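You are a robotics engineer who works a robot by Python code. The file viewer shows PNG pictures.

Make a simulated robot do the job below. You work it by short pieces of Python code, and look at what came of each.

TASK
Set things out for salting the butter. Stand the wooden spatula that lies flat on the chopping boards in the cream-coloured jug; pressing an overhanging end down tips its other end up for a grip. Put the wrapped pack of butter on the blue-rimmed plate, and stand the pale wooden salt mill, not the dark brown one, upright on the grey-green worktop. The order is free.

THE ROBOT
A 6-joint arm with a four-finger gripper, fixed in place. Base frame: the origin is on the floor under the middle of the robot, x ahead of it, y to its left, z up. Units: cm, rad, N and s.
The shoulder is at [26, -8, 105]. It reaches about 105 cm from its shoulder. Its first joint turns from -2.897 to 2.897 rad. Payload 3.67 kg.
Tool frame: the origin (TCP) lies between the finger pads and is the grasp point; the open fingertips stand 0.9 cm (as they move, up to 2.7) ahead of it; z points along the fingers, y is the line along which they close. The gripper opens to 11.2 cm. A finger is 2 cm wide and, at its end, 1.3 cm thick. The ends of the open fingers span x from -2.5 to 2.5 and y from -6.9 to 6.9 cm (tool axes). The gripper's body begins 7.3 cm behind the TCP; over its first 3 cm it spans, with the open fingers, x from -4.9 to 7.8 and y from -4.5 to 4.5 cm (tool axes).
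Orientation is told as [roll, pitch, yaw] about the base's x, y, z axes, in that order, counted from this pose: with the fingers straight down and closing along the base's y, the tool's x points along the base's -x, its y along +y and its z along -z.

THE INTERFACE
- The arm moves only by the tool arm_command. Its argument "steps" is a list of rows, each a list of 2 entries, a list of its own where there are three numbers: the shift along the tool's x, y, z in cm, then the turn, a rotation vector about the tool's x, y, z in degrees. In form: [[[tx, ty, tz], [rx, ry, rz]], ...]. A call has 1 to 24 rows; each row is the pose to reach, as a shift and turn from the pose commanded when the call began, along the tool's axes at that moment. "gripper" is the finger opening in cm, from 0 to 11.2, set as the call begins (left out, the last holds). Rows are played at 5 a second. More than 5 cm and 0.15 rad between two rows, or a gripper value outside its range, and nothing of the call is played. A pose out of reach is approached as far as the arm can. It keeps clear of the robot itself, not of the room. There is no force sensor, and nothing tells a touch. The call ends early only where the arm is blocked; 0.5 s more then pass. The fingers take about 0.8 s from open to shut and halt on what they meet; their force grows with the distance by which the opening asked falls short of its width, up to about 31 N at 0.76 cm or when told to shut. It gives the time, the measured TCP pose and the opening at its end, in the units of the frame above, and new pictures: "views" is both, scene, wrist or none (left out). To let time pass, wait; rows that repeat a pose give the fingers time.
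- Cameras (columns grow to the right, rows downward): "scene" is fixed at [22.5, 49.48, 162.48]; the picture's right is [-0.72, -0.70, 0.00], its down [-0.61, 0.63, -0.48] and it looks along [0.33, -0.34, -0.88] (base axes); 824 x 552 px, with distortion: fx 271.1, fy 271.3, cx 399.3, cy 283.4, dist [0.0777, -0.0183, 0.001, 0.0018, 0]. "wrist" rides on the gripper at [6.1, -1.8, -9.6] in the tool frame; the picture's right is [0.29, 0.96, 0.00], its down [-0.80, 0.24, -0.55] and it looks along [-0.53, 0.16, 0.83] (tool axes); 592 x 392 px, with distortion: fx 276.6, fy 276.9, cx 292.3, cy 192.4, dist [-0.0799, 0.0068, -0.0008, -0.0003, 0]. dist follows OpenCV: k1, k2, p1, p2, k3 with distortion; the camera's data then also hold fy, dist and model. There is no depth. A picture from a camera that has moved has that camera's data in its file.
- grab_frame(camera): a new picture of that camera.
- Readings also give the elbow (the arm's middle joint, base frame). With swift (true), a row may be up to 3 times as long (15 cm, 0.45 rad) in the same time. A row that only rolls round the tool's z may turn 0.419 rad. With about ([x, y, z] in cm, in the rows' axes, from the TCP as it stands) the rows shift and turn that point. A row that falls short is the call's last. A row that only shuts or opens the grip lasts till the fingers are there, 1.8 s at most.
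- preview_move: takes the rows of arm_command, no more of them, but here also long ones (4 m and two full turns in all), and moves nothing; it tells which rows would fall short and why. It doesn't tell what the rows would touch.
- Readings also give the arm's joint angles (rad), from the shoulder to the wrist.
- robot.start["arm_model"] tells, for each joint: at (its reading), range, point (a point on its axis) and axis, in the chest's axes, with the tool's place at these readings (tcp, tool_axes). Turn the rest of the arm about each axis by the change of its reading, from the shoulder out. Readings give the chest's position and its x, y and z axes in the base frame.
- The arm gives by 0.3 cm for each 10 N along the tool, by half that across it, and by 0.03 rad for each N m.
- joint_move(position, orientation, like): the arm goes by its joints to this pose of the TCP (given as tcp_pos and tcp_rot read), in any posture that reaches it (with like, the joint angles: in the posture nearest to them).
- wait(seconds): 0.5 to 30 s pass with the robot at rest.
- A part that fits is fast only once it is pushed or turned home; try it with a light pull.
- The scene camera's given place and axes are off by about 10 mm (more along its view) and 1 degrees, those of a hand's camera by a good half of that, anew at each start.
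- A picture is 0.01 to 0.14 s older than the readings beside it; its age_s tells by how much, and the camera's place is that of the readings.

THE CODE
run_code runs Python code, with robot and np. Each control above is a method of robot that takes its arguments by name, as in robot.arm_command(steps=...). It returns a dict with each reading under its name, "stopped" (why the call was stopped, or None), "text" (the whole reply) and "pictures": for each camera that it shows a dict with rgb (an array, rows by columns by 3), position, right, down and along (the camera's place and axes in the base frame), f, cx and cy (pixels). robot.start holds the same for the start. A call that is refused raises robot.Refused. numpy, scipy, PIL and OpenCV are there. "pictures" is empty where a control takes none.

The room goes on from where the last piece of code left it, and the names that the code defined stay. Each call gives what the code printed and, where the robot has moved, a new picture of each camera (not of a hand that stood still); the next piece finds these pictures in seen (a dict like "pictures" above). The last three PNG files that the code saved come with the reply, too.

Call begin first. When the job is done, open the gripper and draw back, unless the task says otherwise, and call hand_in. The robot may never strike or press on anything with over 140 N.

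Request:
begin()

```text
The code runs in /workdir/runs/start0.
clock: 0.0
tcp_pos: [68.69, -18.33, 130.91]
tcp_rot: [0.002, -0.001, 0.001]
finger_gap: 11.2
joint angles: [0.079, 0.049, 0.0, 1.428, 0.0, 1.665, -0.079]
elbow: [32.06, -8.64, 147.48]
chest position: [26.21, -0.04, 104.9]
chest axes: [[1.0, 0.0, -0.0014], [0.0, 1.0, 0.0005], [0.0014, -0.0005, 1.0]]
at 0 s; pictures: scene, wrist
```

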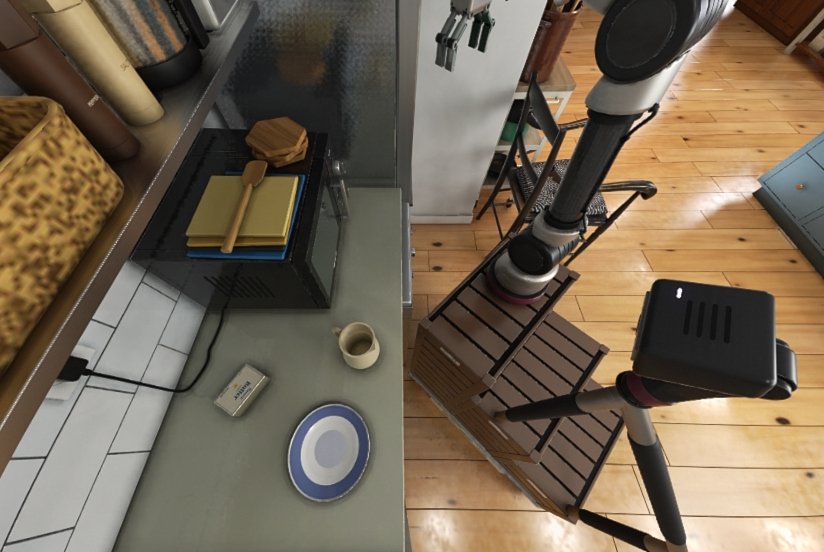

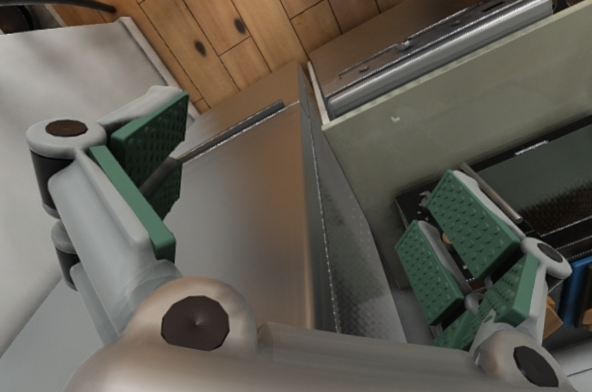

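```python
import json, cv2
from PIL import Image
s=robot.start
for k,v in s.items():
    if k!='pictures': print(k, v)
for c,p in s['pictures'].items():
    print(c,{k:v for k,v in p.items() if k!='rgb'})
im=Image.fromarray(s['pictures']['scene']['rgb'])
im.crop((0,0,420,280)).resize((1260,840),Image.LANCZOS).save('a.png')
im.crop((60,250,480,552)).resize((1260,906),Image.LANCZOS).save('b.png')
```

```text
stopped None
text clock: 0.0
tcp_pos: [68.69, -18.33, 130.91]
tcp_rot: [0.002, -0.001, 0.001]
finger_gap: 11.2
joint angles: [0.079, 0.049, 0.0, 1.428, 0.0, 1.665, -0.079]
elbow: [32.06, -8.64, 147.48]
chest position: [26.21, -0.04, 104.9]
chest axes: [[1.0, 0.0, -0.0014], [0.0, 1.0, 0.0005], [0.0014, -0.0005, 1.0]]
clock 0.0
tcp_pos [68.69, -18.33, 130.91]
tcp_rot [0.002, -0.001, 0.001]
finger_gap 11.2
joint angles [0.079, 0.049, 0.0, 1.428, 0.0, 1.665, -0.079]
elbow [32.06, -8.64, 147.48]
chest position [26.21, -0.04, 104.9]
chest axes [[1.0, 0.0, -0.0014], [0.0, 1.0, 0.0005], [0.0014, -0.0005, 1.0]]
arm_model {'at': [0.07837, 0.04835, 0.0, 1.42698, 0.00052, 1.66452, -0.07906], 'range': [[-2.86234, 2.86234], [-1.46608, 2.05949], [0.0, 0.0], [0.03491, 2.56563], [-2.86234, 2.86234], [-2.00713, 2.00713], [-3.00197, 3.00197]], 'point': [[-0.13, -7.95, -14.88], [-0.15, -7.95, 0.12], [0.45, -7.99, 12.82], [5.82, -8.4, 42.28], [17.37, -9.3, 47.43], [42.2, -18.17, 49.91], [42.23, -18.17, 42.91]], 'axis': [[0.0014, -0.0005, -1.0], [0.0784, 0.9969, -0.0004], [0.0, 0.0, 0.0], [0.0784, 0.9969, -0.0004], [0.9922, -0.0779, 0.0968], [0.0783, 0.9969, 0.0002], [0.0032, -0.0001, -1.0]], 'slides': [False, False, False, False, False, False, False], 'tcp': [42.28, -18.17, 26.26], 'tool_axes': [[-1.0, -0.0007, -0.0032], [-0.0007, 1.0, -0.0001], [0.0032, -0.0001, -1.0]]}
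scene {'position': array([ 22.5 ,  49.48, 162.48]), 'right': array([-0.717, -0.697,  0.   ]), 'down': array([-0.6122,  0.6298, -0.478 ]), 'along': array([ 0.3332, -0.3428, -0.8783]), 'f': 271.1, 'cx': 399.3, 'cy': 283.4, 'fy': 271.3, 'dist': array([ 0.0777, -0.0183,  0.001 ,  0.0018,  0.    ]), 'model': 'radial', 'age_s': 0.104}
wrist {'position': array([ 62.64, -20.08, 140.53]), 'right': array([-0.2872,  0.9579,  0.001 ]), 'down': array([0.7974, 0.2386, 0.5542]), 'along': array([ 0.5306,  0.16  , -0.8324]), 'f': 276.6, 'cx': 292.3, 'cy': 192.4, 'fy': 276.9, 'dist': array([-0.0799,  0.0068, -0.0008, -0.0003,  0.    ]), 'model': 'radial', 'age_s': 0.035}
at 0 s; pictures: a.png, b.png
```

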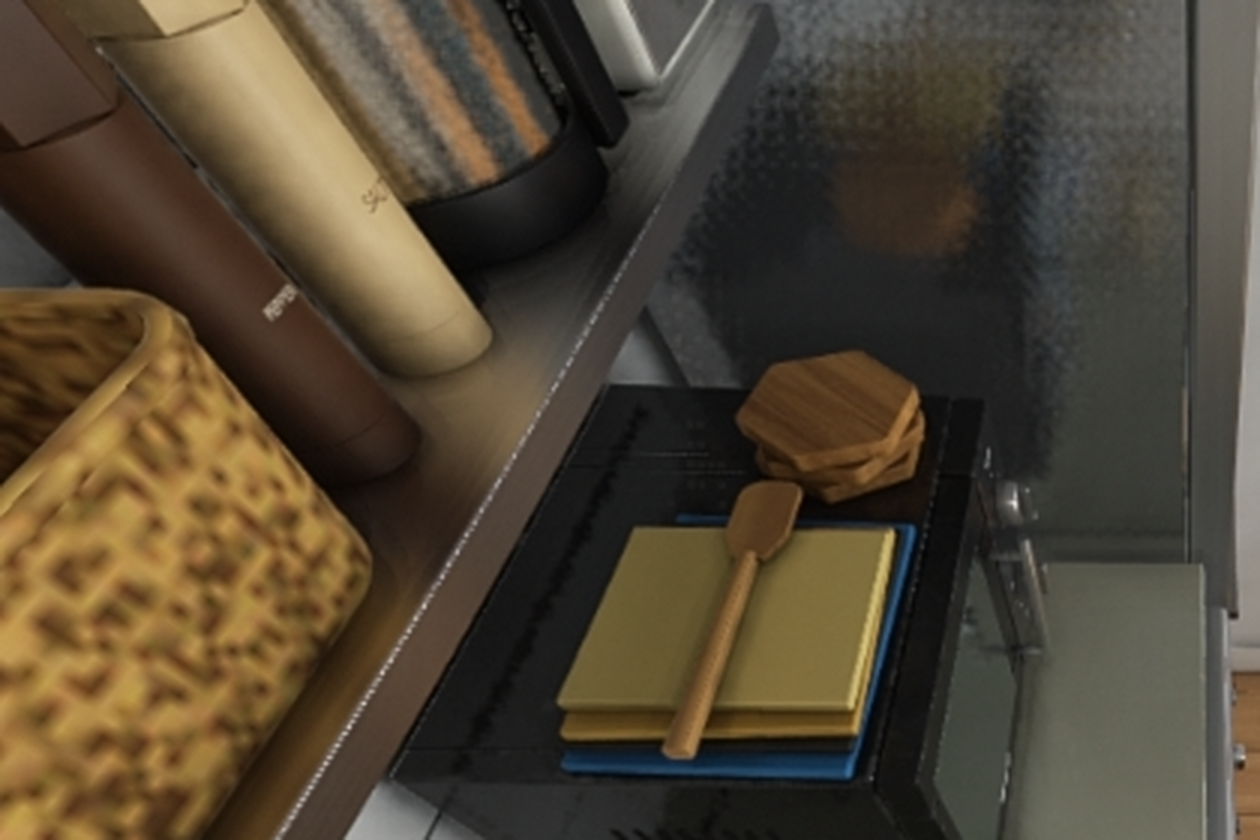

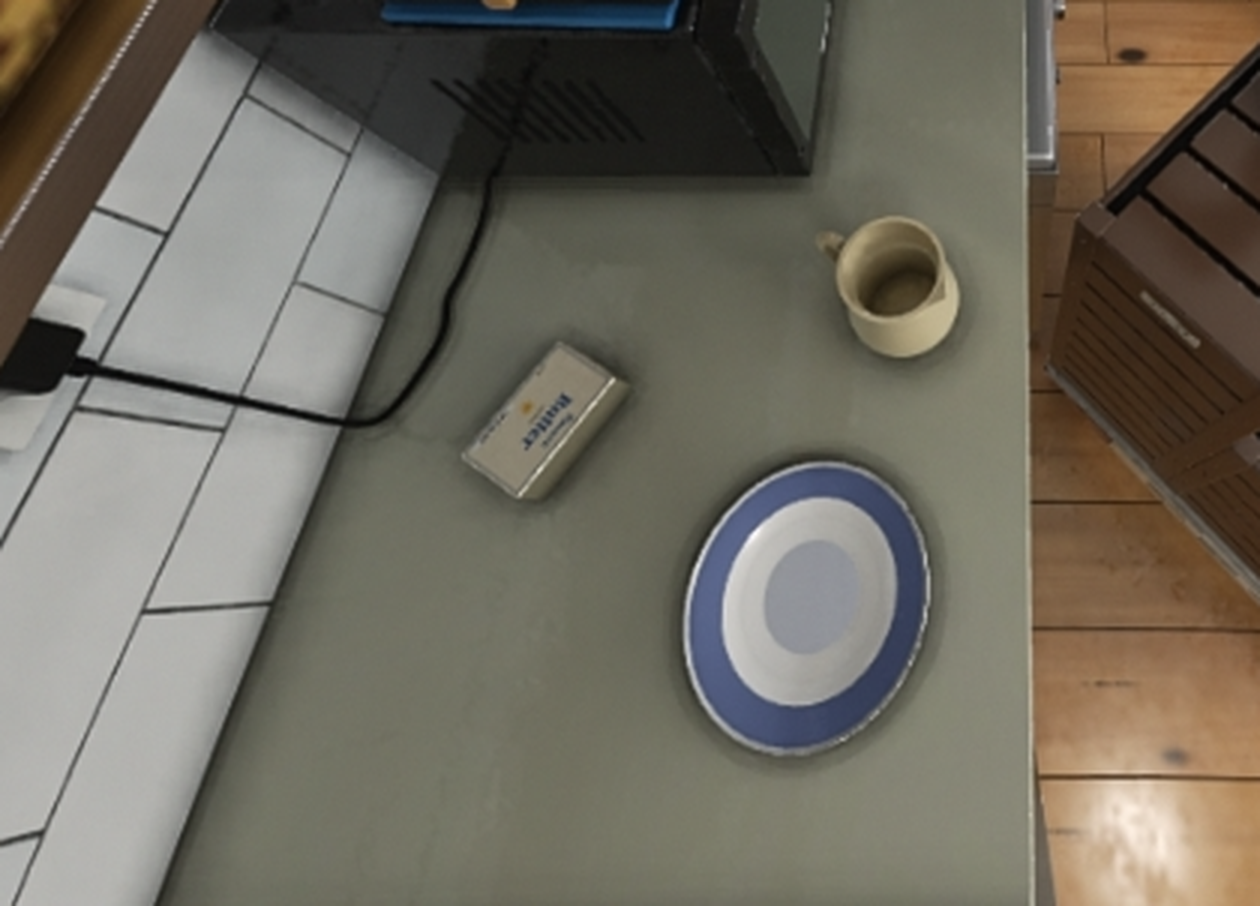

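```python
from scipy.spatial.transform import Rotation as Rot
np.set_printoptions(precision=2,suppress=True,linewidth=150)
def K(p): return np.array([[p['f'],0,p['cx']],[0,p['fy'],p['cy']],[0,0,1.]])
def CR(p):
    M=np.array([p['right'],p['down'],p['along']]).T
    U,_,Vt=np.linalg.svd(M); return U@Vt
def ray(p,uv):
    x=cv2.undistortPointsIter(np.array([[uv]],float),K(p),np.array(p['dist']),None,None,(3,50,1e-9))[0,0]
    d=CR(p)@np.array([x[0],x[1],1.]); return np.array(p['position'],float),d/np.linalg.norm(d)
def onz(p,uv,z):
    o,d=ray(p,uv); return o+d*(z-o[2])/d[2]
def proj(p,X):
    X=np.atleast_2d(np.array(X,float)); Y=(X-p['position'])@CR(p)
    return cv2.projectPoints(Y,np.zeros(3),np.zeros(3),K(p),np.array(p['dist']))[0][:,0]
def tri(*obs):
    A=np.zeros((3,3));b=np.zeros(3);rs=[]
    for p,uv in obs:
        o,d=ray(p,uv);M=np.eye(3)-np.outer(d,d);A+=M;b+=M@o;rs.append((o,M))
    X=np.linalg.solve(A,b); return X,np.array([np.linalg.norm(M@(X-o)) for o,M in rs])
S0=s['pictures']['scene'];W0=s['pictures']['wrist']
print(tri((S0,(401,188)),(W0,(325,128))))
for z in (85,90):
  print(z)
  for n,uv in dict(edge1=(401,188),edge2=(404,540),wall1=(205,308),wall2=(115,550),butter=(242,390),plate=(329,452),jug=(360,348),mw=(330,308)).items():
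    print(n,onz(S0,uv,z))
```

```text
(array([78.7 , -8.68, 89.39]), array([0.43, 0.43]))
85
edge1 [ 81.56 -12.22  85.  ]
edge2 [ 9.03 62.05 85.  ]
wall1 [88.06 66.09 85.  ]
wall2 [ 50.57 103.16  85.  ]
butter [59.35 70.67 85.  ]
plate [32.14 63.62 85.  ]
jug [45.3 42.2 85. ]
mw [61.22 40.35 85.  ]
90
edge1 [77.75 -8.24 90.  ]
edge2 [ 9.9  61.24 90.  ]
wall1 [83.83 65.01 90.  ]
wall2 [48.76 99.7  90.  ]
butter [56.97 69.3  90.  ]
plate [31.52 62.71 90.  ]
jug [43.83 42.67 90.  ]
mw [58.72 40.94 90.  ]
at 0 s; pictures: none, as the robot has not moved
```

```python
YAW=np.radians(44.3)
C=Rot.from_euler('z',YAW).as_matrix()   # counter->base
R0=np.diag([-1.,1,-1])
def toC(X): return np.array(X,float)@C
def toB(X): return np.array(X,float)@C.T
def camC(p):
    q=dict(p)
    for k in('position','right','down','along'): q[k]=toC(p[k])
    return q
def ori(yaw=0,pitch=0,roll=0,spin=0):
    # counter frame; pitch>0 swings the fingers from down toward +a (the wall)
    return Rot.from_euler('ZYX',[yaw,-pitch,roll],degrees=True).as_matrix()@R0@Rot.from_euler('z',spin,degrees=True).as_matrix()
class St: pass
st=St()
def upd(r):
    st.r=r; st.p=toC(r['tcp_pos']); st.R=C.T@Rot.from_euler('xyz',r['tcp_rot']).as_matrix()@R0
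    st.q=np.array(r['joint angles']); st.gap=r['finger_gap']
upd(s); st.cp=st.p.copy(); st.cR=st.R.copy()
def show():
    print('t',st.r['clock'],'p',st.p,'cmd',st.cp,'z',st.R[:,2],'y',st.R[:,1],'rerr',round(np.degrees(Rot.from_matrix(st.cR.T@st.R).magnitude()),2),'gap',st.gap,'q',st.q,'elbow',toC(st.r['elbow']),'stopped',st.r['stopped'])
def interp(p0,R0_,p1,R1,step,astep):
    rv=Rot.from_matrix(R0_.T@R1).as_rotvec()
    n=max(1,int(np.ceil(max(np.linalg.norm(p1-p0)/step,np.linalg.norm(rv)/astep))))
    return [(p0+(p1-p0)*i/n,R0_@Rot.from_rotvec(rv*i/n).as_matrix()) for i in range(1,n+1)]
def rows(poses):
    return [[(st.cR.T@(p-st.cp)).tolist(),Rot.from_matrix(st.cR.T@R).as_rotvec(degrees=True).tolist()] for p,R in poses]
def play(poses,grip=None,views=None,quiet=False):
    for i in range(0,len(poses),24):
        ch=poses[i:i+24]; kw={}
        if grip is not None: kw['gripper']=grip
        if views and i+24>=len(poses): kw['views']=views
        r=robot.arm_command(steps=rows(ch),**kw); upd(r)
        st.cp,st.cR=ch[-1][0].copy(),ch[-1][1].copy()
        if r['stopped'] or np.linalg.norm(st.p-st.cp)>1.5:
            print('!!',r['text']); st.cp,st.cR=st.p.copy(),st.R.copy(); show(); raise RuntimeError('stopped')
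    if not quiet: show()
    return r
def go(p=None,R=None,grip=None,step=3,astep=0.1,views=None,quiet=False):
    p=st.cp if p is None else np.array(p,float); R=st.cR if R is None else R
    return play(interp(st.cp,st.cR,p,R,step,astep),grip,views,quiet)
def prev(*poses):
    r=robot.preview_move(steps=rows([(np.array(p,float),R) for p,R in poses])); print(r['text']); return r
AM=s['arm_model']; CH=np.array(s['chest position']); CA=np.array(s['chest axes']).T
def fk(q):
    pts=np.array(AM['point']+[AM['tcp']],float); ax=np.array(AM['axis'],float); T=np.array(AM['tool_axes'],float).T
    for i in range(7):
        if i==2: continue
        Ri=Rot.from_rotvec(ax[i]/np.linalg.norm(ax[i])*(q[i]-AM['at'][i])).as_matrix()
        pts[i+1:]=(pts[i+1:]-pts[i])@Ri.T+pts[i]; ax[i+1:]=ax[i+1:]@Ri.T; T=Ri@T
    return toC(pts@CA.T+CH),C.T@CA@T
from scipy.optimize import least_squares
RG=np.array(AM['range']); IDX=[0,1,3,4,5,6]
def ik(p,R,q0):
    q0=np.array(q0,float)
    def f(x):
        q=np.zeros(7);q[IDX]=x;P,T=fk(q)
        return np.r_[P[-1]-p,30*Rot.from_matrix(R.T@T).as_rotvec()]
    r=least_squares(f,np.clip(q0[IDX],RG[IDX,0]+1e-4,RG[IDX,1]-1e-4),bounds=(RG[IDX,0],RG[IDX,1]))
    q=np.zeros(7);q[IDX]=r.x;return q,np.linalg.norm(r.fun)
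PICS={}
def snap(name,cam='wrist'):
    r=robot.grab_frame(camera=cam); p=camC(r['pictures'][cam]); PICS[name]=p; p['tp']=st.p.copy();p['tR']=st.R.copy(); return p
def crop(p,box,sc,fn,grid=None,pts=None,gain=1):
    x0,y0,x1,y1=box
    a=p['rgb']
    if gain!=1: a=(255*(a/255.)**(1/gain)).astype(np.uint8)
    im=np.array(Image.fromarray(a).crop(box).resize(((x1-x0)*sc,(y1-y0)*sc),Image.BICUBIC))
    T=lambda u,v:(int(round((u+.5-x0)*sc)),int(round((v+.5-y0)*sc)))
    if grid:
        ov=im.copy()
        for u in range(-(-x0//grid)*grid,x1,grid):
            cv2.line(ov,T(u,y0),T(u,y1),(0,255,255),1); cv2.putText(im,str(u),(T(u,0)[0]+2,12),0,0.4,(255,255,0),1);cv2.putText(ov,str(u),(T(u,0)[0]+2,12),0,0.4,(255,255,0),1)
        for v in range(-(-y0//grid)*grid,y1,grid):
            cv2.line(ov,T(x0,v),T(x1,v),(0,255,255),1); cv2.putText(im,str(v),(2,T(0,v)[1]-2),0,0.4,(255,255,0),1);cv2.putText(ov,str(v),(2,T(0,v)[1]-2),0,0.4,(255,255,0),1)
        im=cv2.addWeighted(im,0.75,ov,0.25,0)
    if pts is not None:
        for u,v in proj(p,pts):
            if abs(u)<5000 and abs(v)<5000: cv2.circle(im,T(u,v),2,(255,0,0),-1)
    Image.fromarray(im).save(fn)
SC=camC(S0); PICS['s0']=SC; PICS['w0']=camC(W0)
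show(); print(fk(st.q)[0])
print(SC['position'])
prev(((48,-25,135),ori(0,20)))
print(ik(np.array([48,-25,135]),ori(0,20),st.q))
```

```text
t 0.0 p [ 36.36 -61.09 130.91] cmd [ 36.36 -61.09 130.91] z [ 0.  0. -1.] y [0.7  0.72 0.  ] rerr 0.0 gap 11.2 q [ 0.08  0.05  0.    1.43  0.    1.67 -0.08] elbow [ 16.91 -28.57 147.48] stopped None
[[ 13.08 -23.91  90.02]
 [ 13.07 -23.92 105.02]
 [ 13.49 -24.39 117.71]
 [ 17.07 -28.49 147.16]
 [ 24.71 -37.22 152.28]
 [ 36.28 -60.92 154.68]
 [ 36.28 -60.93 147.68]
 [ 36.28 -60.92 131.03]]
[ 50.66  19.7  162.48]
every row is in reach
(array([-0.99, -0.34,  0.  ,  1.74, -0.08,  1.4 ,  0.22]), np.float64(3.8506966499085204e-14))
at 0 s; pictures: scene, wrist
```

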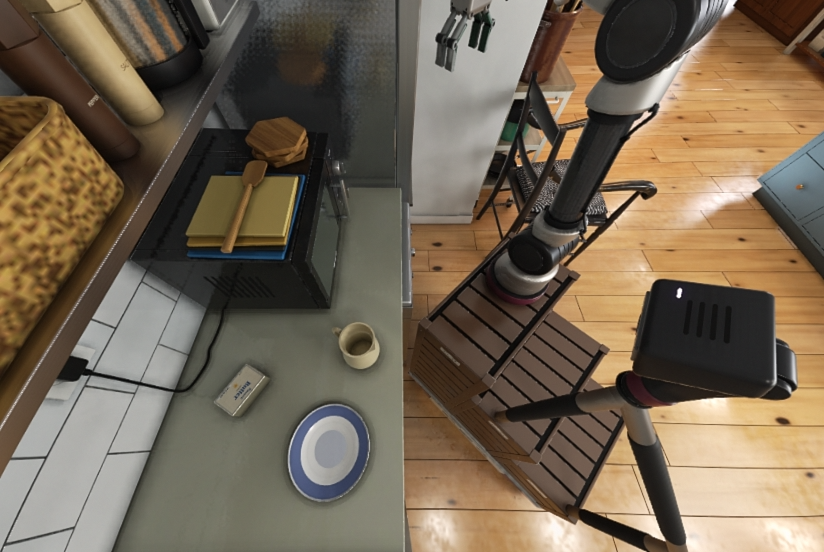

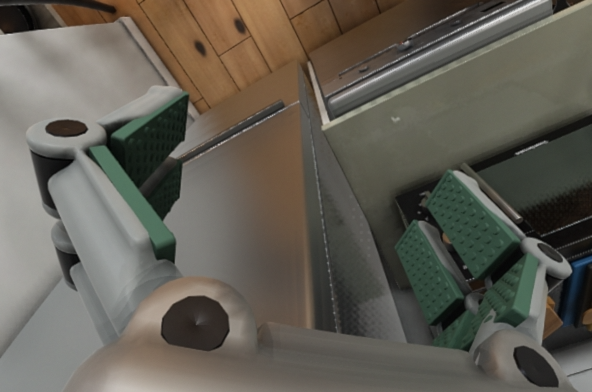

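```python
go((50,-30,135),ori(0,25)); w1=snap('w1')
```

```text
t 3.0 p [ 50.08 -29.97 134.96] cmd [ 50. -30. 135.] z [ 0.42 -0.   -0.91] y [ 0.  1. -0.] rerr 0.26 gap 11.2 q [-0.81 -0.33  0.    1.73 -0.02  1.3   0.04] elbow [  3.34 -24.38 146.73] stopped None
at 3 s; pictures: scene, wrist
```

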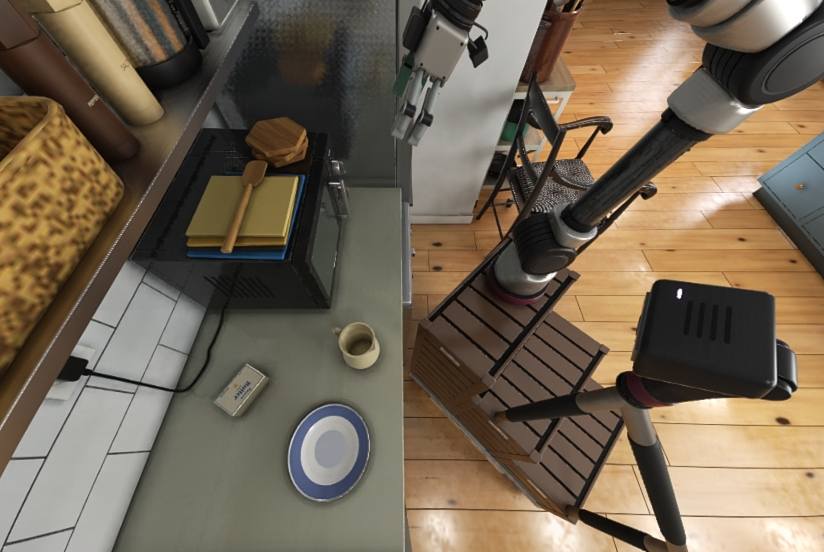

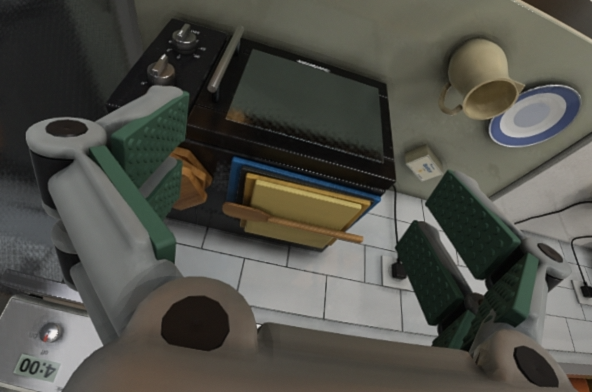

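```python
go((56,-20,143),ori(0,62)); w2=snap('w2')
Image.fromarray(w2['rgb'][::-1,::-1]).resize((1184,784),Image.BICUBIC).save('a.png')
```

```text
t 5.8 p [ 55.93 -19.8  143.  ] cmd [ 56. -20. 143.] z [ 0.88  0.   -0.47] y [-0.  1. -0.] rerr 0.26 gap 11.2 q [-1.21 -0.47  0.    1.99 -0.64  0.68  0.73] elbow [ -1.15 -30.44 144.85] stopped None
at 6 s; pictures: scene, wrist, a.png
```

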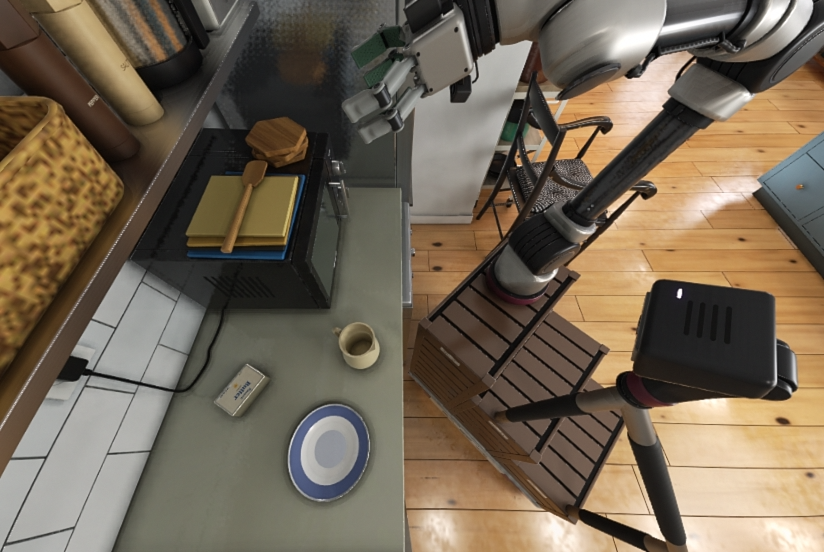

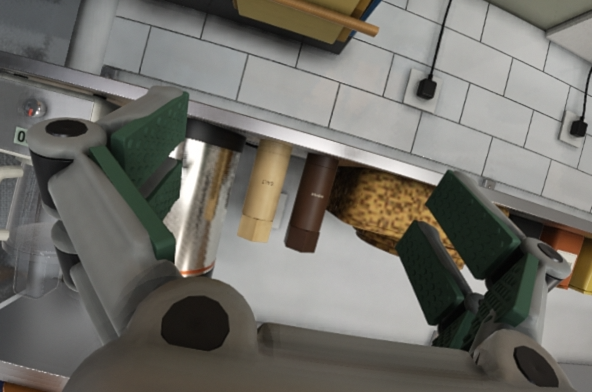

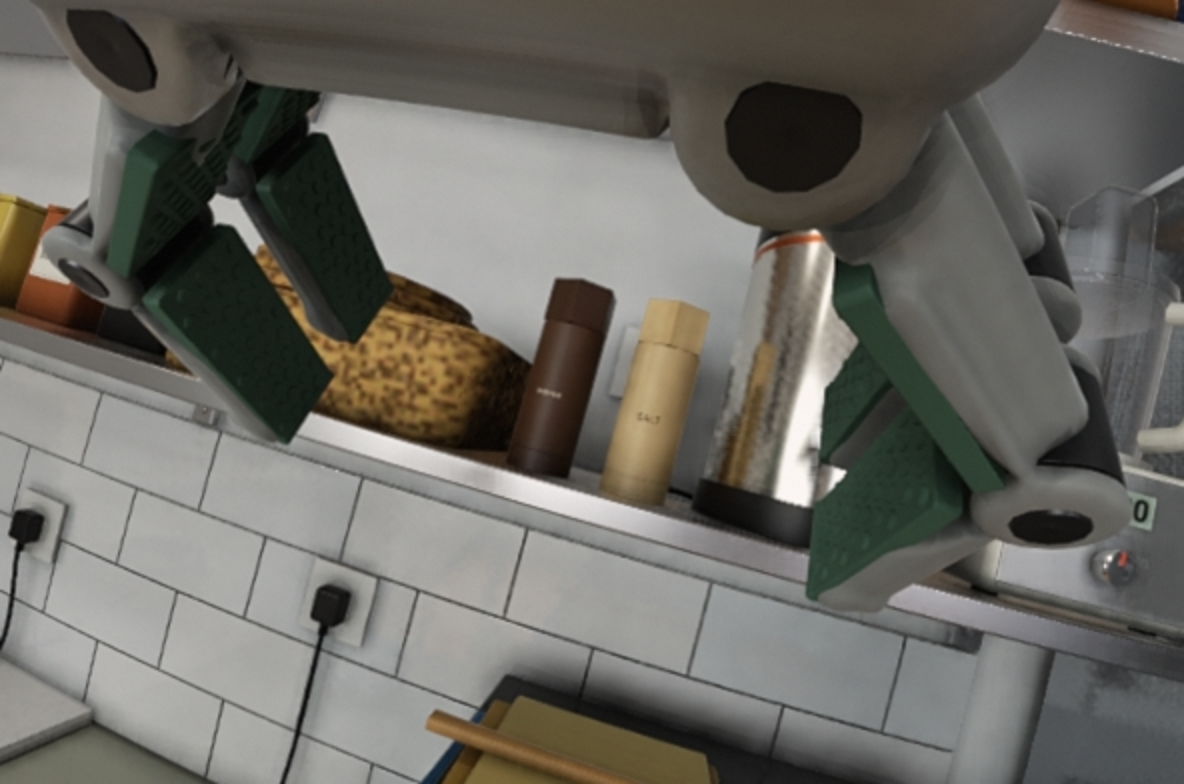

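```python
print('salt base',tri((SC,(146,113)),(w2,(275,143))))
print('spat handle end',tri((SC,(227,250)),(w1,(362,240)),(w2,(378,32))))
print('spat blade end',tri((SC,(257,161)),(w1,(223,208))))
print('mw top front near',tri((SC,(292,261)),(w1,(396,178))))
print('jug rim',tri((SC,(357,340)),(w1,(490,100))))
print('plate',tri((SC,(330,450)),(w1,(534,114))))
print('plug',tri((SC,(70,368)),(w2,(427,89))))
for p,R in [((45,-25,140),ori(60,40)),((42,-25,140),ori(90,40)),((42,-25,135),ori(90,20)),((42,-25,135),ori(110,30))]:
    print(ik(np.array(p),R,st.q))
```

```text
salt base (array([ 85.09, -19.37, 139.15]), array([0.11, 0.11]))
spat handle end (array([ 81.93,  -9.85, 120.79]), array([0.18, 0.07, 0.24]))
spat blade end (array([ 82.72, -34.72, 120.46]), array([0.04, 0.04]))
mw top front near (array([ 71.38, -10.34, 115.42]), array([1.19, 1.19]))
jug rim (array([ 59.93,   1.68, 102.79]), array([0.19, 0.19]))
plate (array([65.09, 22.61, 91.64]), array([0.75, 0.75]))
plug (array([100.15,  10.  , 117.9 ]), array([0.3, 0.3]))
(array([-0.43, -0.29,  0.  ,  1.54,  0.69,  1.7 , -1.23]), np.float64(6.14567251074699e-10))
(array([-0.42, -0.18,  0.  ,  1.45,  0.73,  2.01, -1.64]), np.float64(0.5930962233171314))
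(array([-0.68, -0.25,  0.  ,  1.59,  0.36,  1.82, -1.58]), np.float64(1.8949583608547333e-14))
(array([-0.59, -0.14,  0.  ,  1.52,  0.49,  2.  , -1.95]), np.float64(6.1644463992035175e-09))
at 6 s; pictures: none, as the robot has not moved
```

```python
go((44,-25,137),ori(85,28)); w3=snap('w3')
Image.fromarray(w3['rgb'][::-1,::-1]).resize((1184,784),Image.BICUBIC).save('a.png')
```

```text
t 9.4 p [ 43.88 -24.82 137.18] cmd [ 44. -25. 137.] z [ 0.04  0.47 -0.88] y [-1.    0.09  0.  ] rerr 0.24 gap 11.2 q [-0.58 -0.2   0.    1.5   0.51  1.86 -1.53] elbow [  8.54 -23.21 147.47] stopped None
at 9 s; pictures: scene, wrist, a.png
```

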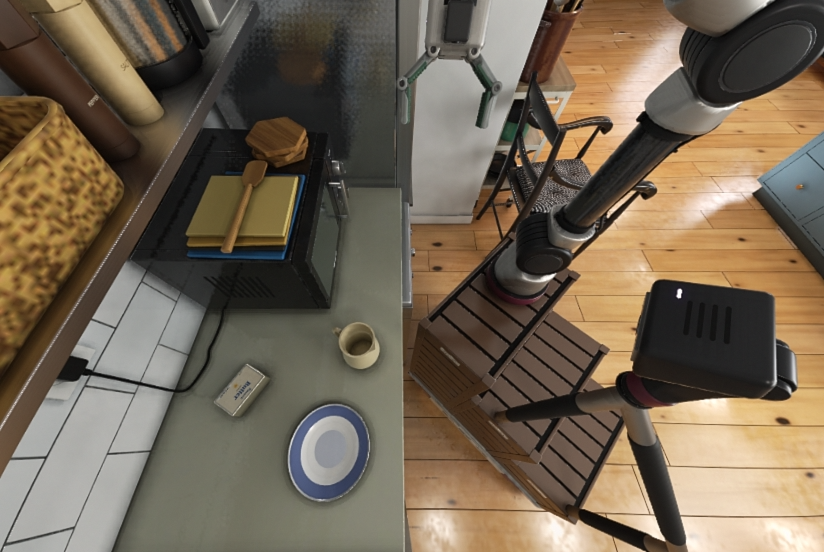

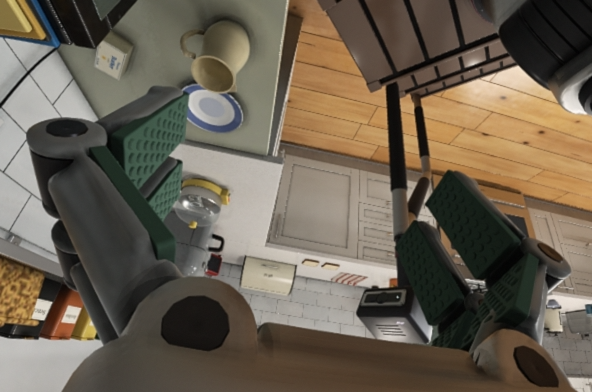

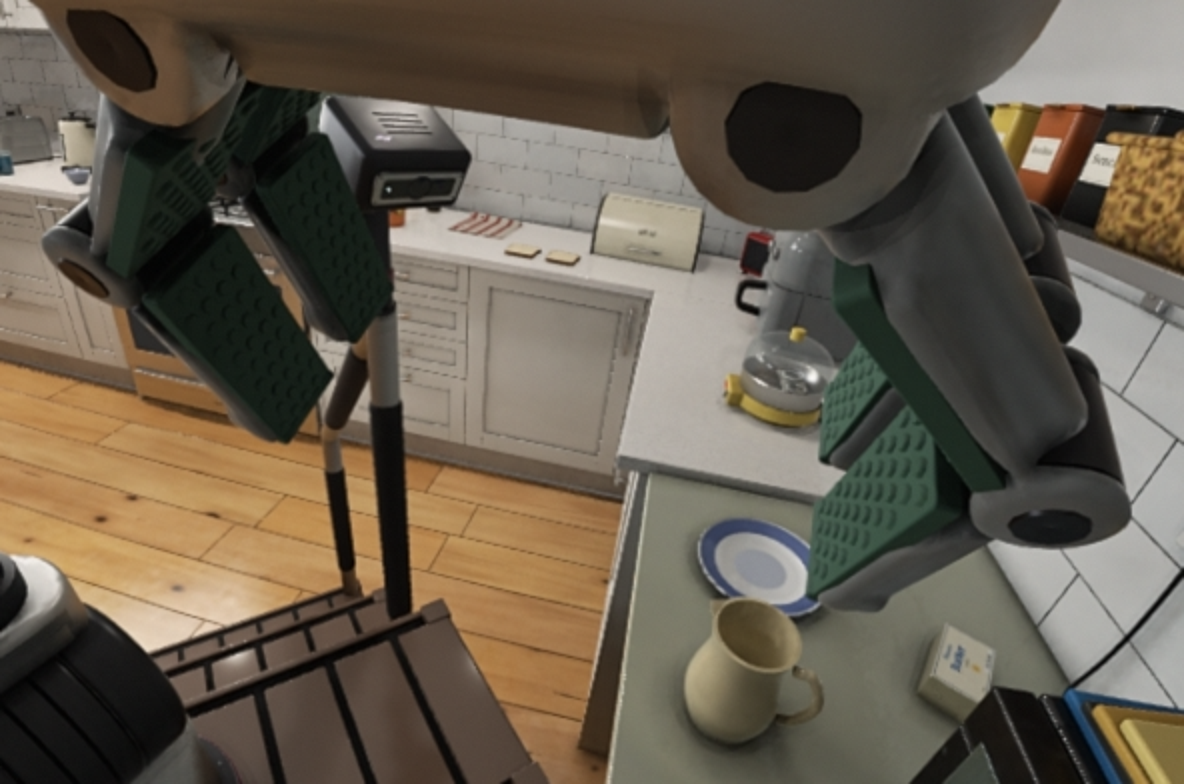

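```python
print('head',tri((SC,(680,293)),(w3,(399.5,322.5))))
for p,R in [((62,0,128),ori(20,0)),((66,14,118),ori(20,0)),((80,12,112),ori(20,0))]:
    q,e=ik(np.array(p),R,st.q);print(q,e);print(fk(q)[0][3:])
go((62,0,126),ori(30,0)); w4=snap('w4')
```

```text
head (array([ 22.27,   6.69, 137.32]), array([0.66, 0.66]))
[-1.35  0.32  0.    1.16 -0.    1.67  0.23] 1.0756462654488454e-14
[[ 27.26 -14.6  144.07]
 [ 36.94  -8.22 149.21]
 [ 62.    -0.01 151.65]
 [ 62.    -0.   144.65]
 [ 62.    -0.   128.  ]]
[-1.5   0.6   0.    0.98 -0.    1.57  0.38] 7.524265025510155e-13
[[ 33.32  -5.88 137.85]
 [ 42.32   2.14 141.79]
 [ 66.    13.99 141.65]
 [ 66.    14.   134.65]
 [ 66.    14.   118.  ]]
[-1.36  1.09  0.    0.2  -0.    1.83  0.24] 0.9676357571855552
[[ 45.96  -2.14 121.08]
 [ 54.67   3.64 128.26]
 [ 78.96  11.45 135.35]
 [ 79.08  11.52 128.35]
 [ 79.36  11.66 111.71]]
t 12.7 p [ 62.13   0.15 125.99] cmd [ 62.   0. 126.] z [ 0. -0. -1.] y [-0.5   0.87 -0.  ] rerr 0.14 gap 11.2 q [-1.36  0.31  0.    1.22 -0.    1.61  0.06] elbow [ 27.   -14.78 144.35] stopped None
at 13 s; pictures: scene, wrist
```

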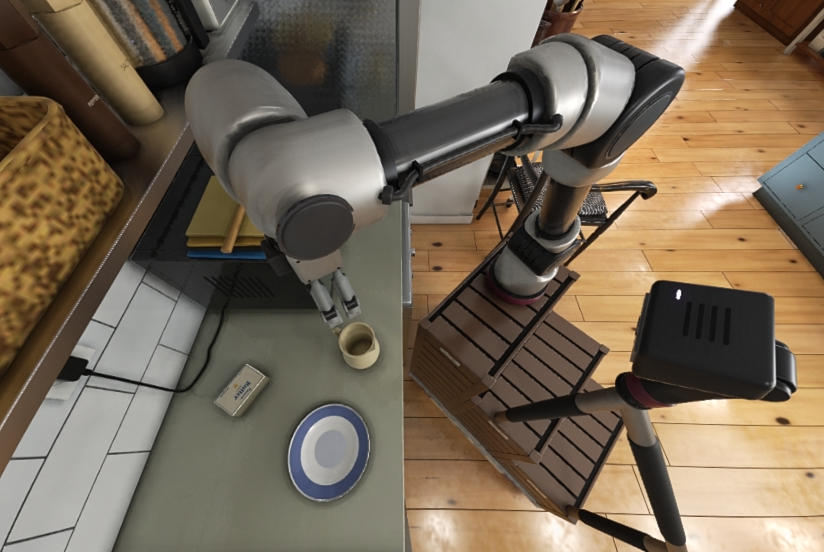

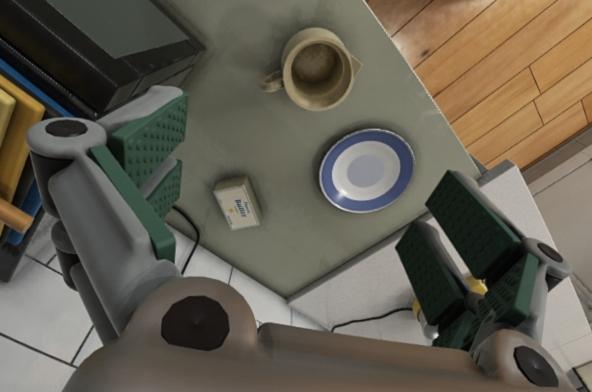

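```python
go((66,14,116),ori(20,5)); w5=snap('w5')
go((74,12,110),ori(10,15)); w6=snap('w6')
crop(w5,(0,0,592,392),2,'a.png',grid=50); crop(w6,(0,0,592,392),2,'b.png',grid=50)
```

```text
t 14.4 p [ 66.05  14.12 116.04] cmd [ 66.  14. 116.] z [ 0.08  0.02 -1.  ] y [-0.34  0.94 -0.01] rerr 0.54 gap 11.2 q [-1.52  0.54  0.    1.14 -0.04  1.4   0.4 ] elbow [ 31.31  -7.04 139.27] stopped None
t 15.6 p [ 74.04  12.2  109.77] cmd [ 74.  12. 110.] z [ 0.25  0.05 -0.97] y [-0.17  0.98  0.  ] rerr 0.59 gap 11.2 q [-1.44  0.6   0.    1.23 -0.13  1.09  0.55] elbow [ 34.44  -6.98 137.68] stopped None
at 16 s; pictures: scene, wrist, a.png, b.png
```

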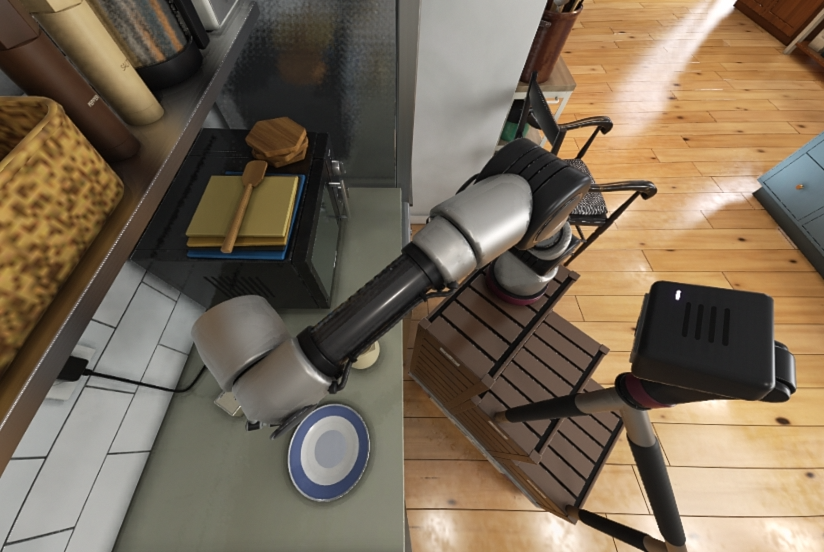

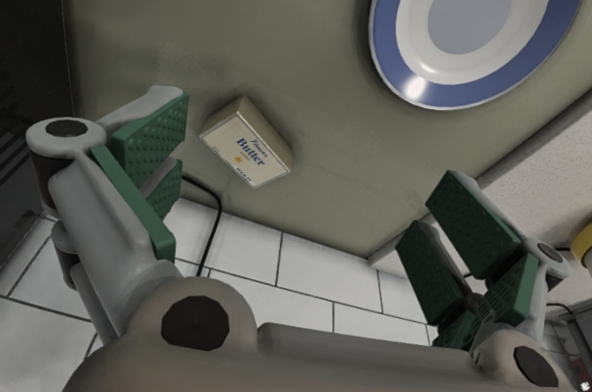

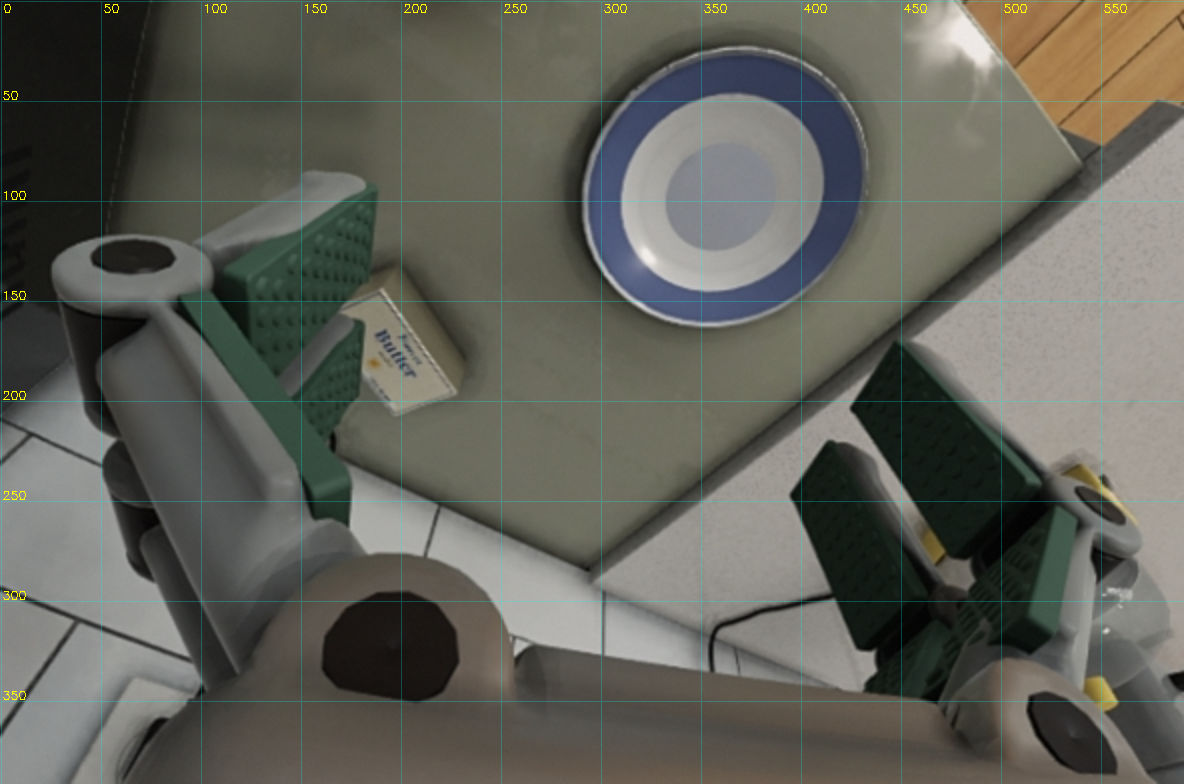

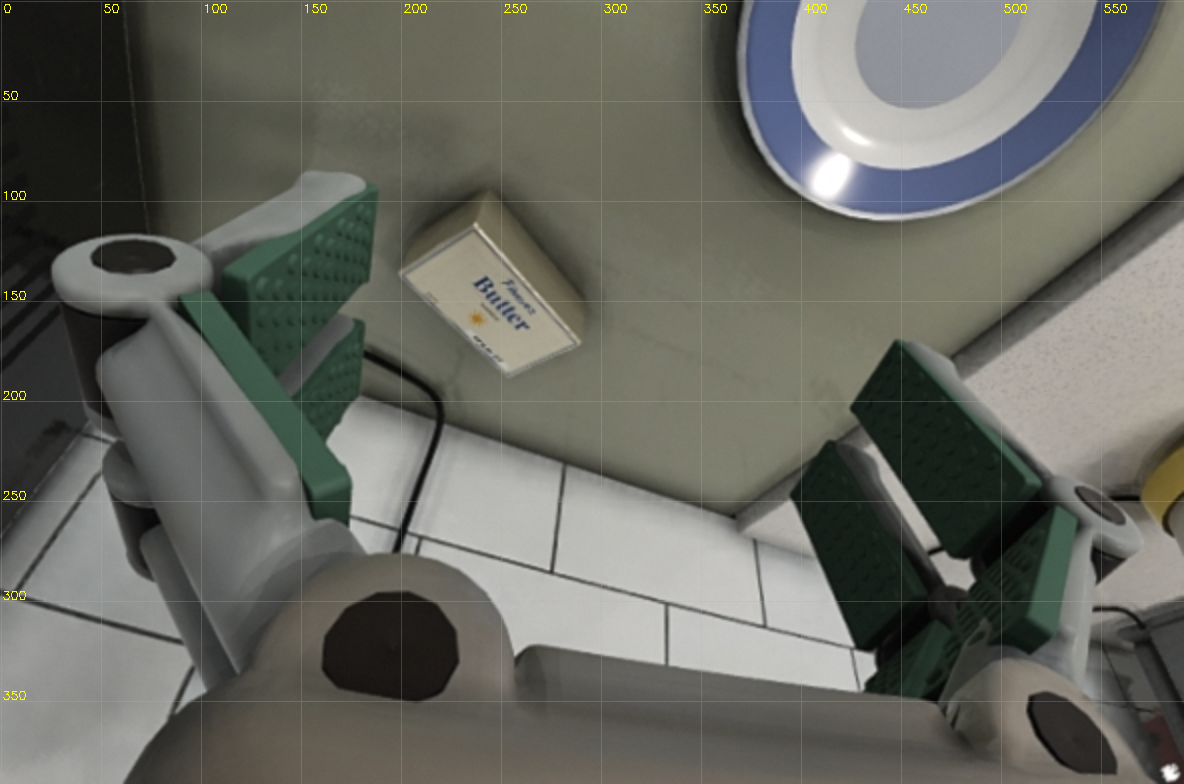

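```python
def mosaic(items,fn,sc=8,half=40,grid=10,gain=1,pts=None):
    ims=[]
    for p,(u,v) in items:
        u=int(u);v=int(v)
        crop(p,(u-half,v-half,u+half,v+half),sc,'/tmp/t.png',grid=grid,gain=gain,pts=pts); ims.append(np.array(Image.open('/tmp/t.png')))
    while len(ims)%2: ims.append(ims[0]*0)
    Image.fromarray(np.vstack([np.hstack(ims[i:i+2]) for i in range(0,len(ims),2)])).save(fn)
mosaic([(SC,(242,390)),(w4,(237,202)),(w5,(200,170)),(w6,(245,142))],'a.png',sc=6,half=50)
```

```text
at 16 s; pictures: t.png, a.png
```

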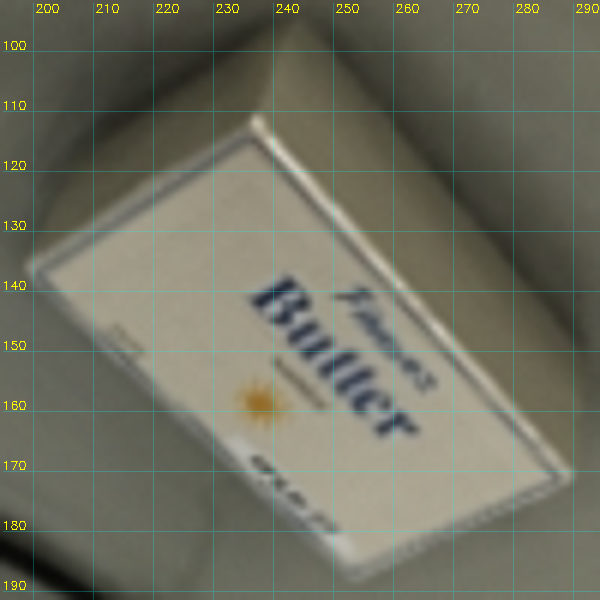

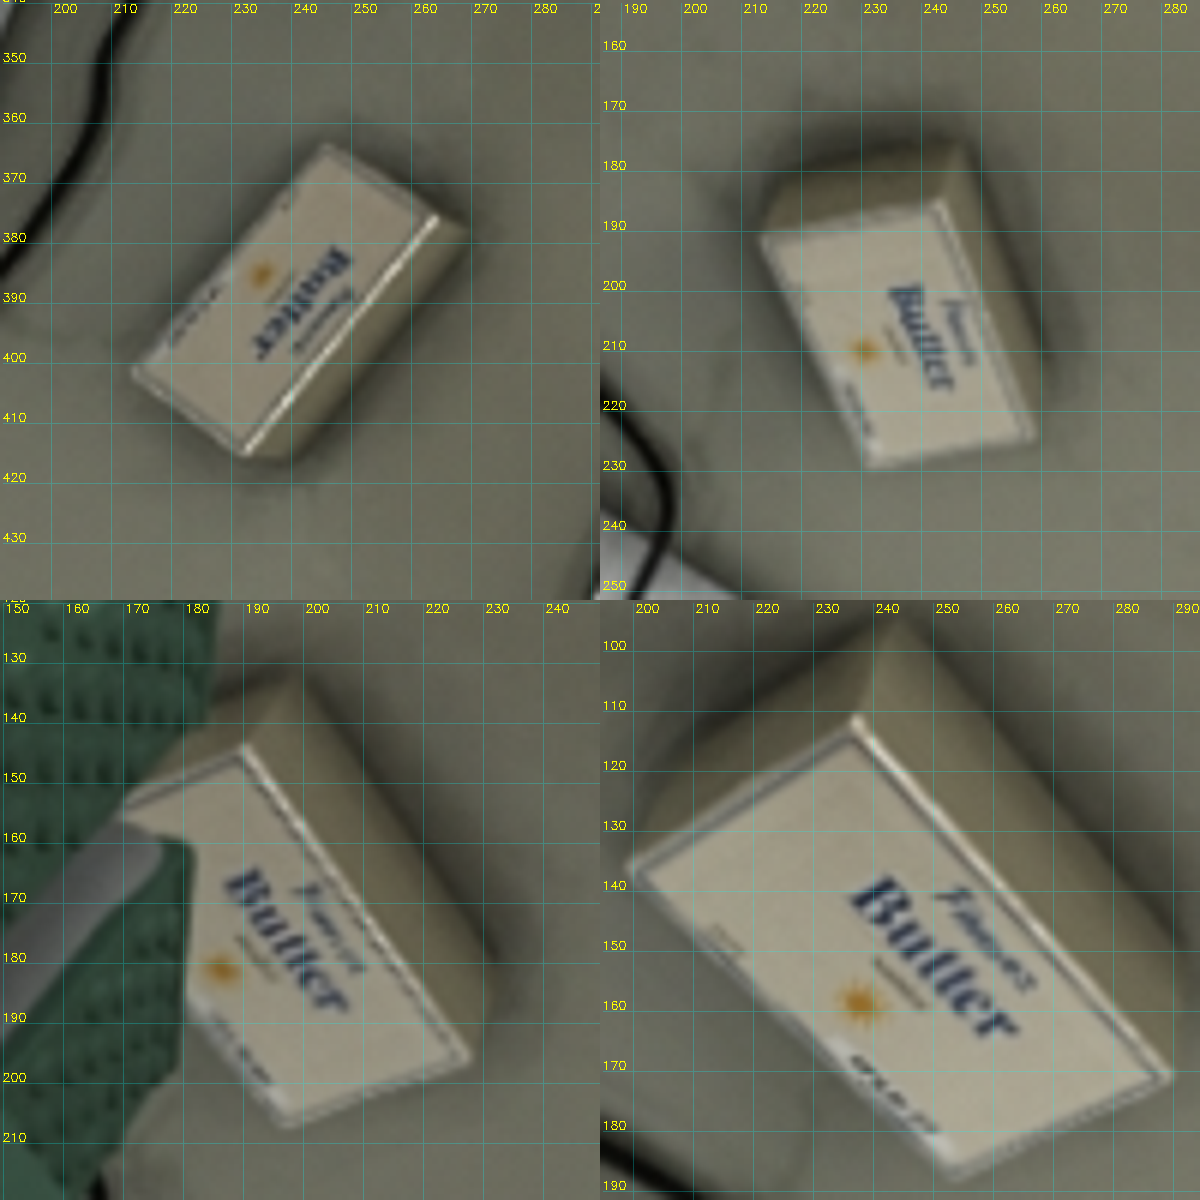

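```python
OBS={
'bA':dict(s0=(264,375.5),w4=(243,185),w5=(190,143.7),w6=(237,110.8)),
'bB':dict(s0=(246,363.3),w4=(213,191.2),w6=(198.8,135.5)),
'bC':dict(s0=(213.2,401.5),w4=(231,229.3),w5=(197.5,207.5),w6=(253.7,188.2)),
'bD':dict(s0=(232,415.3),w4=(259.3,224.5),w5=(227.8,195.7),w6=(289.8,171.2)),
'sun':dict(s0=(235.2,385.5),w4=(230.5,210),w5=(186.5,181.2),w6=(238,158.8))}
for k,o in OBS.items(): print(k,tri(*[(PICS[n],uv) for n,uv in o.items()]), tri(*[(PICS[n],uv) for n,uv in o.items() if n!='s0']))
go((62,4,120),ori(0,15),quiet=True)
go((63,-3,130),ori(-45,25)); robot.wait(seconds=0.5); w7=snap('w7')
go((66,-22,132),ori(0,25)); robot.wait(seconds=0.5); w8=snap('w8')
go((66,-38,132),ori(40,25)); robot.wait(seconds=0.5); w9=snap('w9')
crop(w7,(0,0,592,392),2,'a.png',grid=50); crop(w8,(0,0,592,392),2,'b.png',grid=50); crop(w9,(0,0,592,392),2,'c.png',grid=50)
```

```text
bA (array([82.02,  8.34, 94.5 ]), array([1.07, 0.35, 0.58, 0.62])) (array([83.18,  8.82, 92.37]), array([0.22, 0.07, 0.26]))
bB (array([87.1 ,  5.34, 94.4 ]), array([0.94, 0.34, 0.87])) (array([88.48,  5.88, 92.25]), array([0.25, 0.25]))
bC (array([91.61, 13.61, 94.44]), array([1.15, 0.42, 0.72, 0.61])) (array([93.39, 14.47, 92.28]), array([0.38, 0.07, 0.39]))
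bD (array([86.23, 16.24, 95.04]), array([1.03, 0.39, 0.62, 0.45])) (array([87.42, 17.09, 93.15]), array([0.27, 0.08, 0.33]))
sun (array([87.95, 10.37, 94.44]), array([1.09, 0.34, 0.59, 0.6 ])) (array([89.27, 10.95, 92.57]), array([0.27, 0.04, 0.31]))
t 19.7 p [ 62.91  -2.71 130.05] cmd [ 63.  -3. 130.] z [ 0.29 -0.3  -0.91] y [0.71 0.7  0.  ] rerr 0.45 gap 11.2 q [-1.48  0.22  0.    1.38 -0.43  1.52  1.51] elbow [ 23.11 -15.31 145.68] stopped None
t 22.4 p [ 65.84 -21.94 132.02] cmd [ 66. -22. 132.] z [ 0.42 -0.   -0.91] y [ 0.  1. -0.] rerr 0.26 gap 11.2 q [-0.98  0.02  0.    1.5  -0.09  1.19  0.23] elbow [ 17.72 -22.96 147.38] stopped None
t 25.4 p [ 65.98 -37.81 132.15] cmd [ 66. -38. 132.] z [ 0.33  0.27 -0.91] y [-0.64  0.76  0.  ] rerr 0.18 gap 11.2 q [-0.48  0.2   0.    1.2   0.36  1.49 -0.97] elbow [ 24.91 -27.49 145.97] stopped None
at 26 s; pictures: scene, wrist, a.png, b.png, c.png
```

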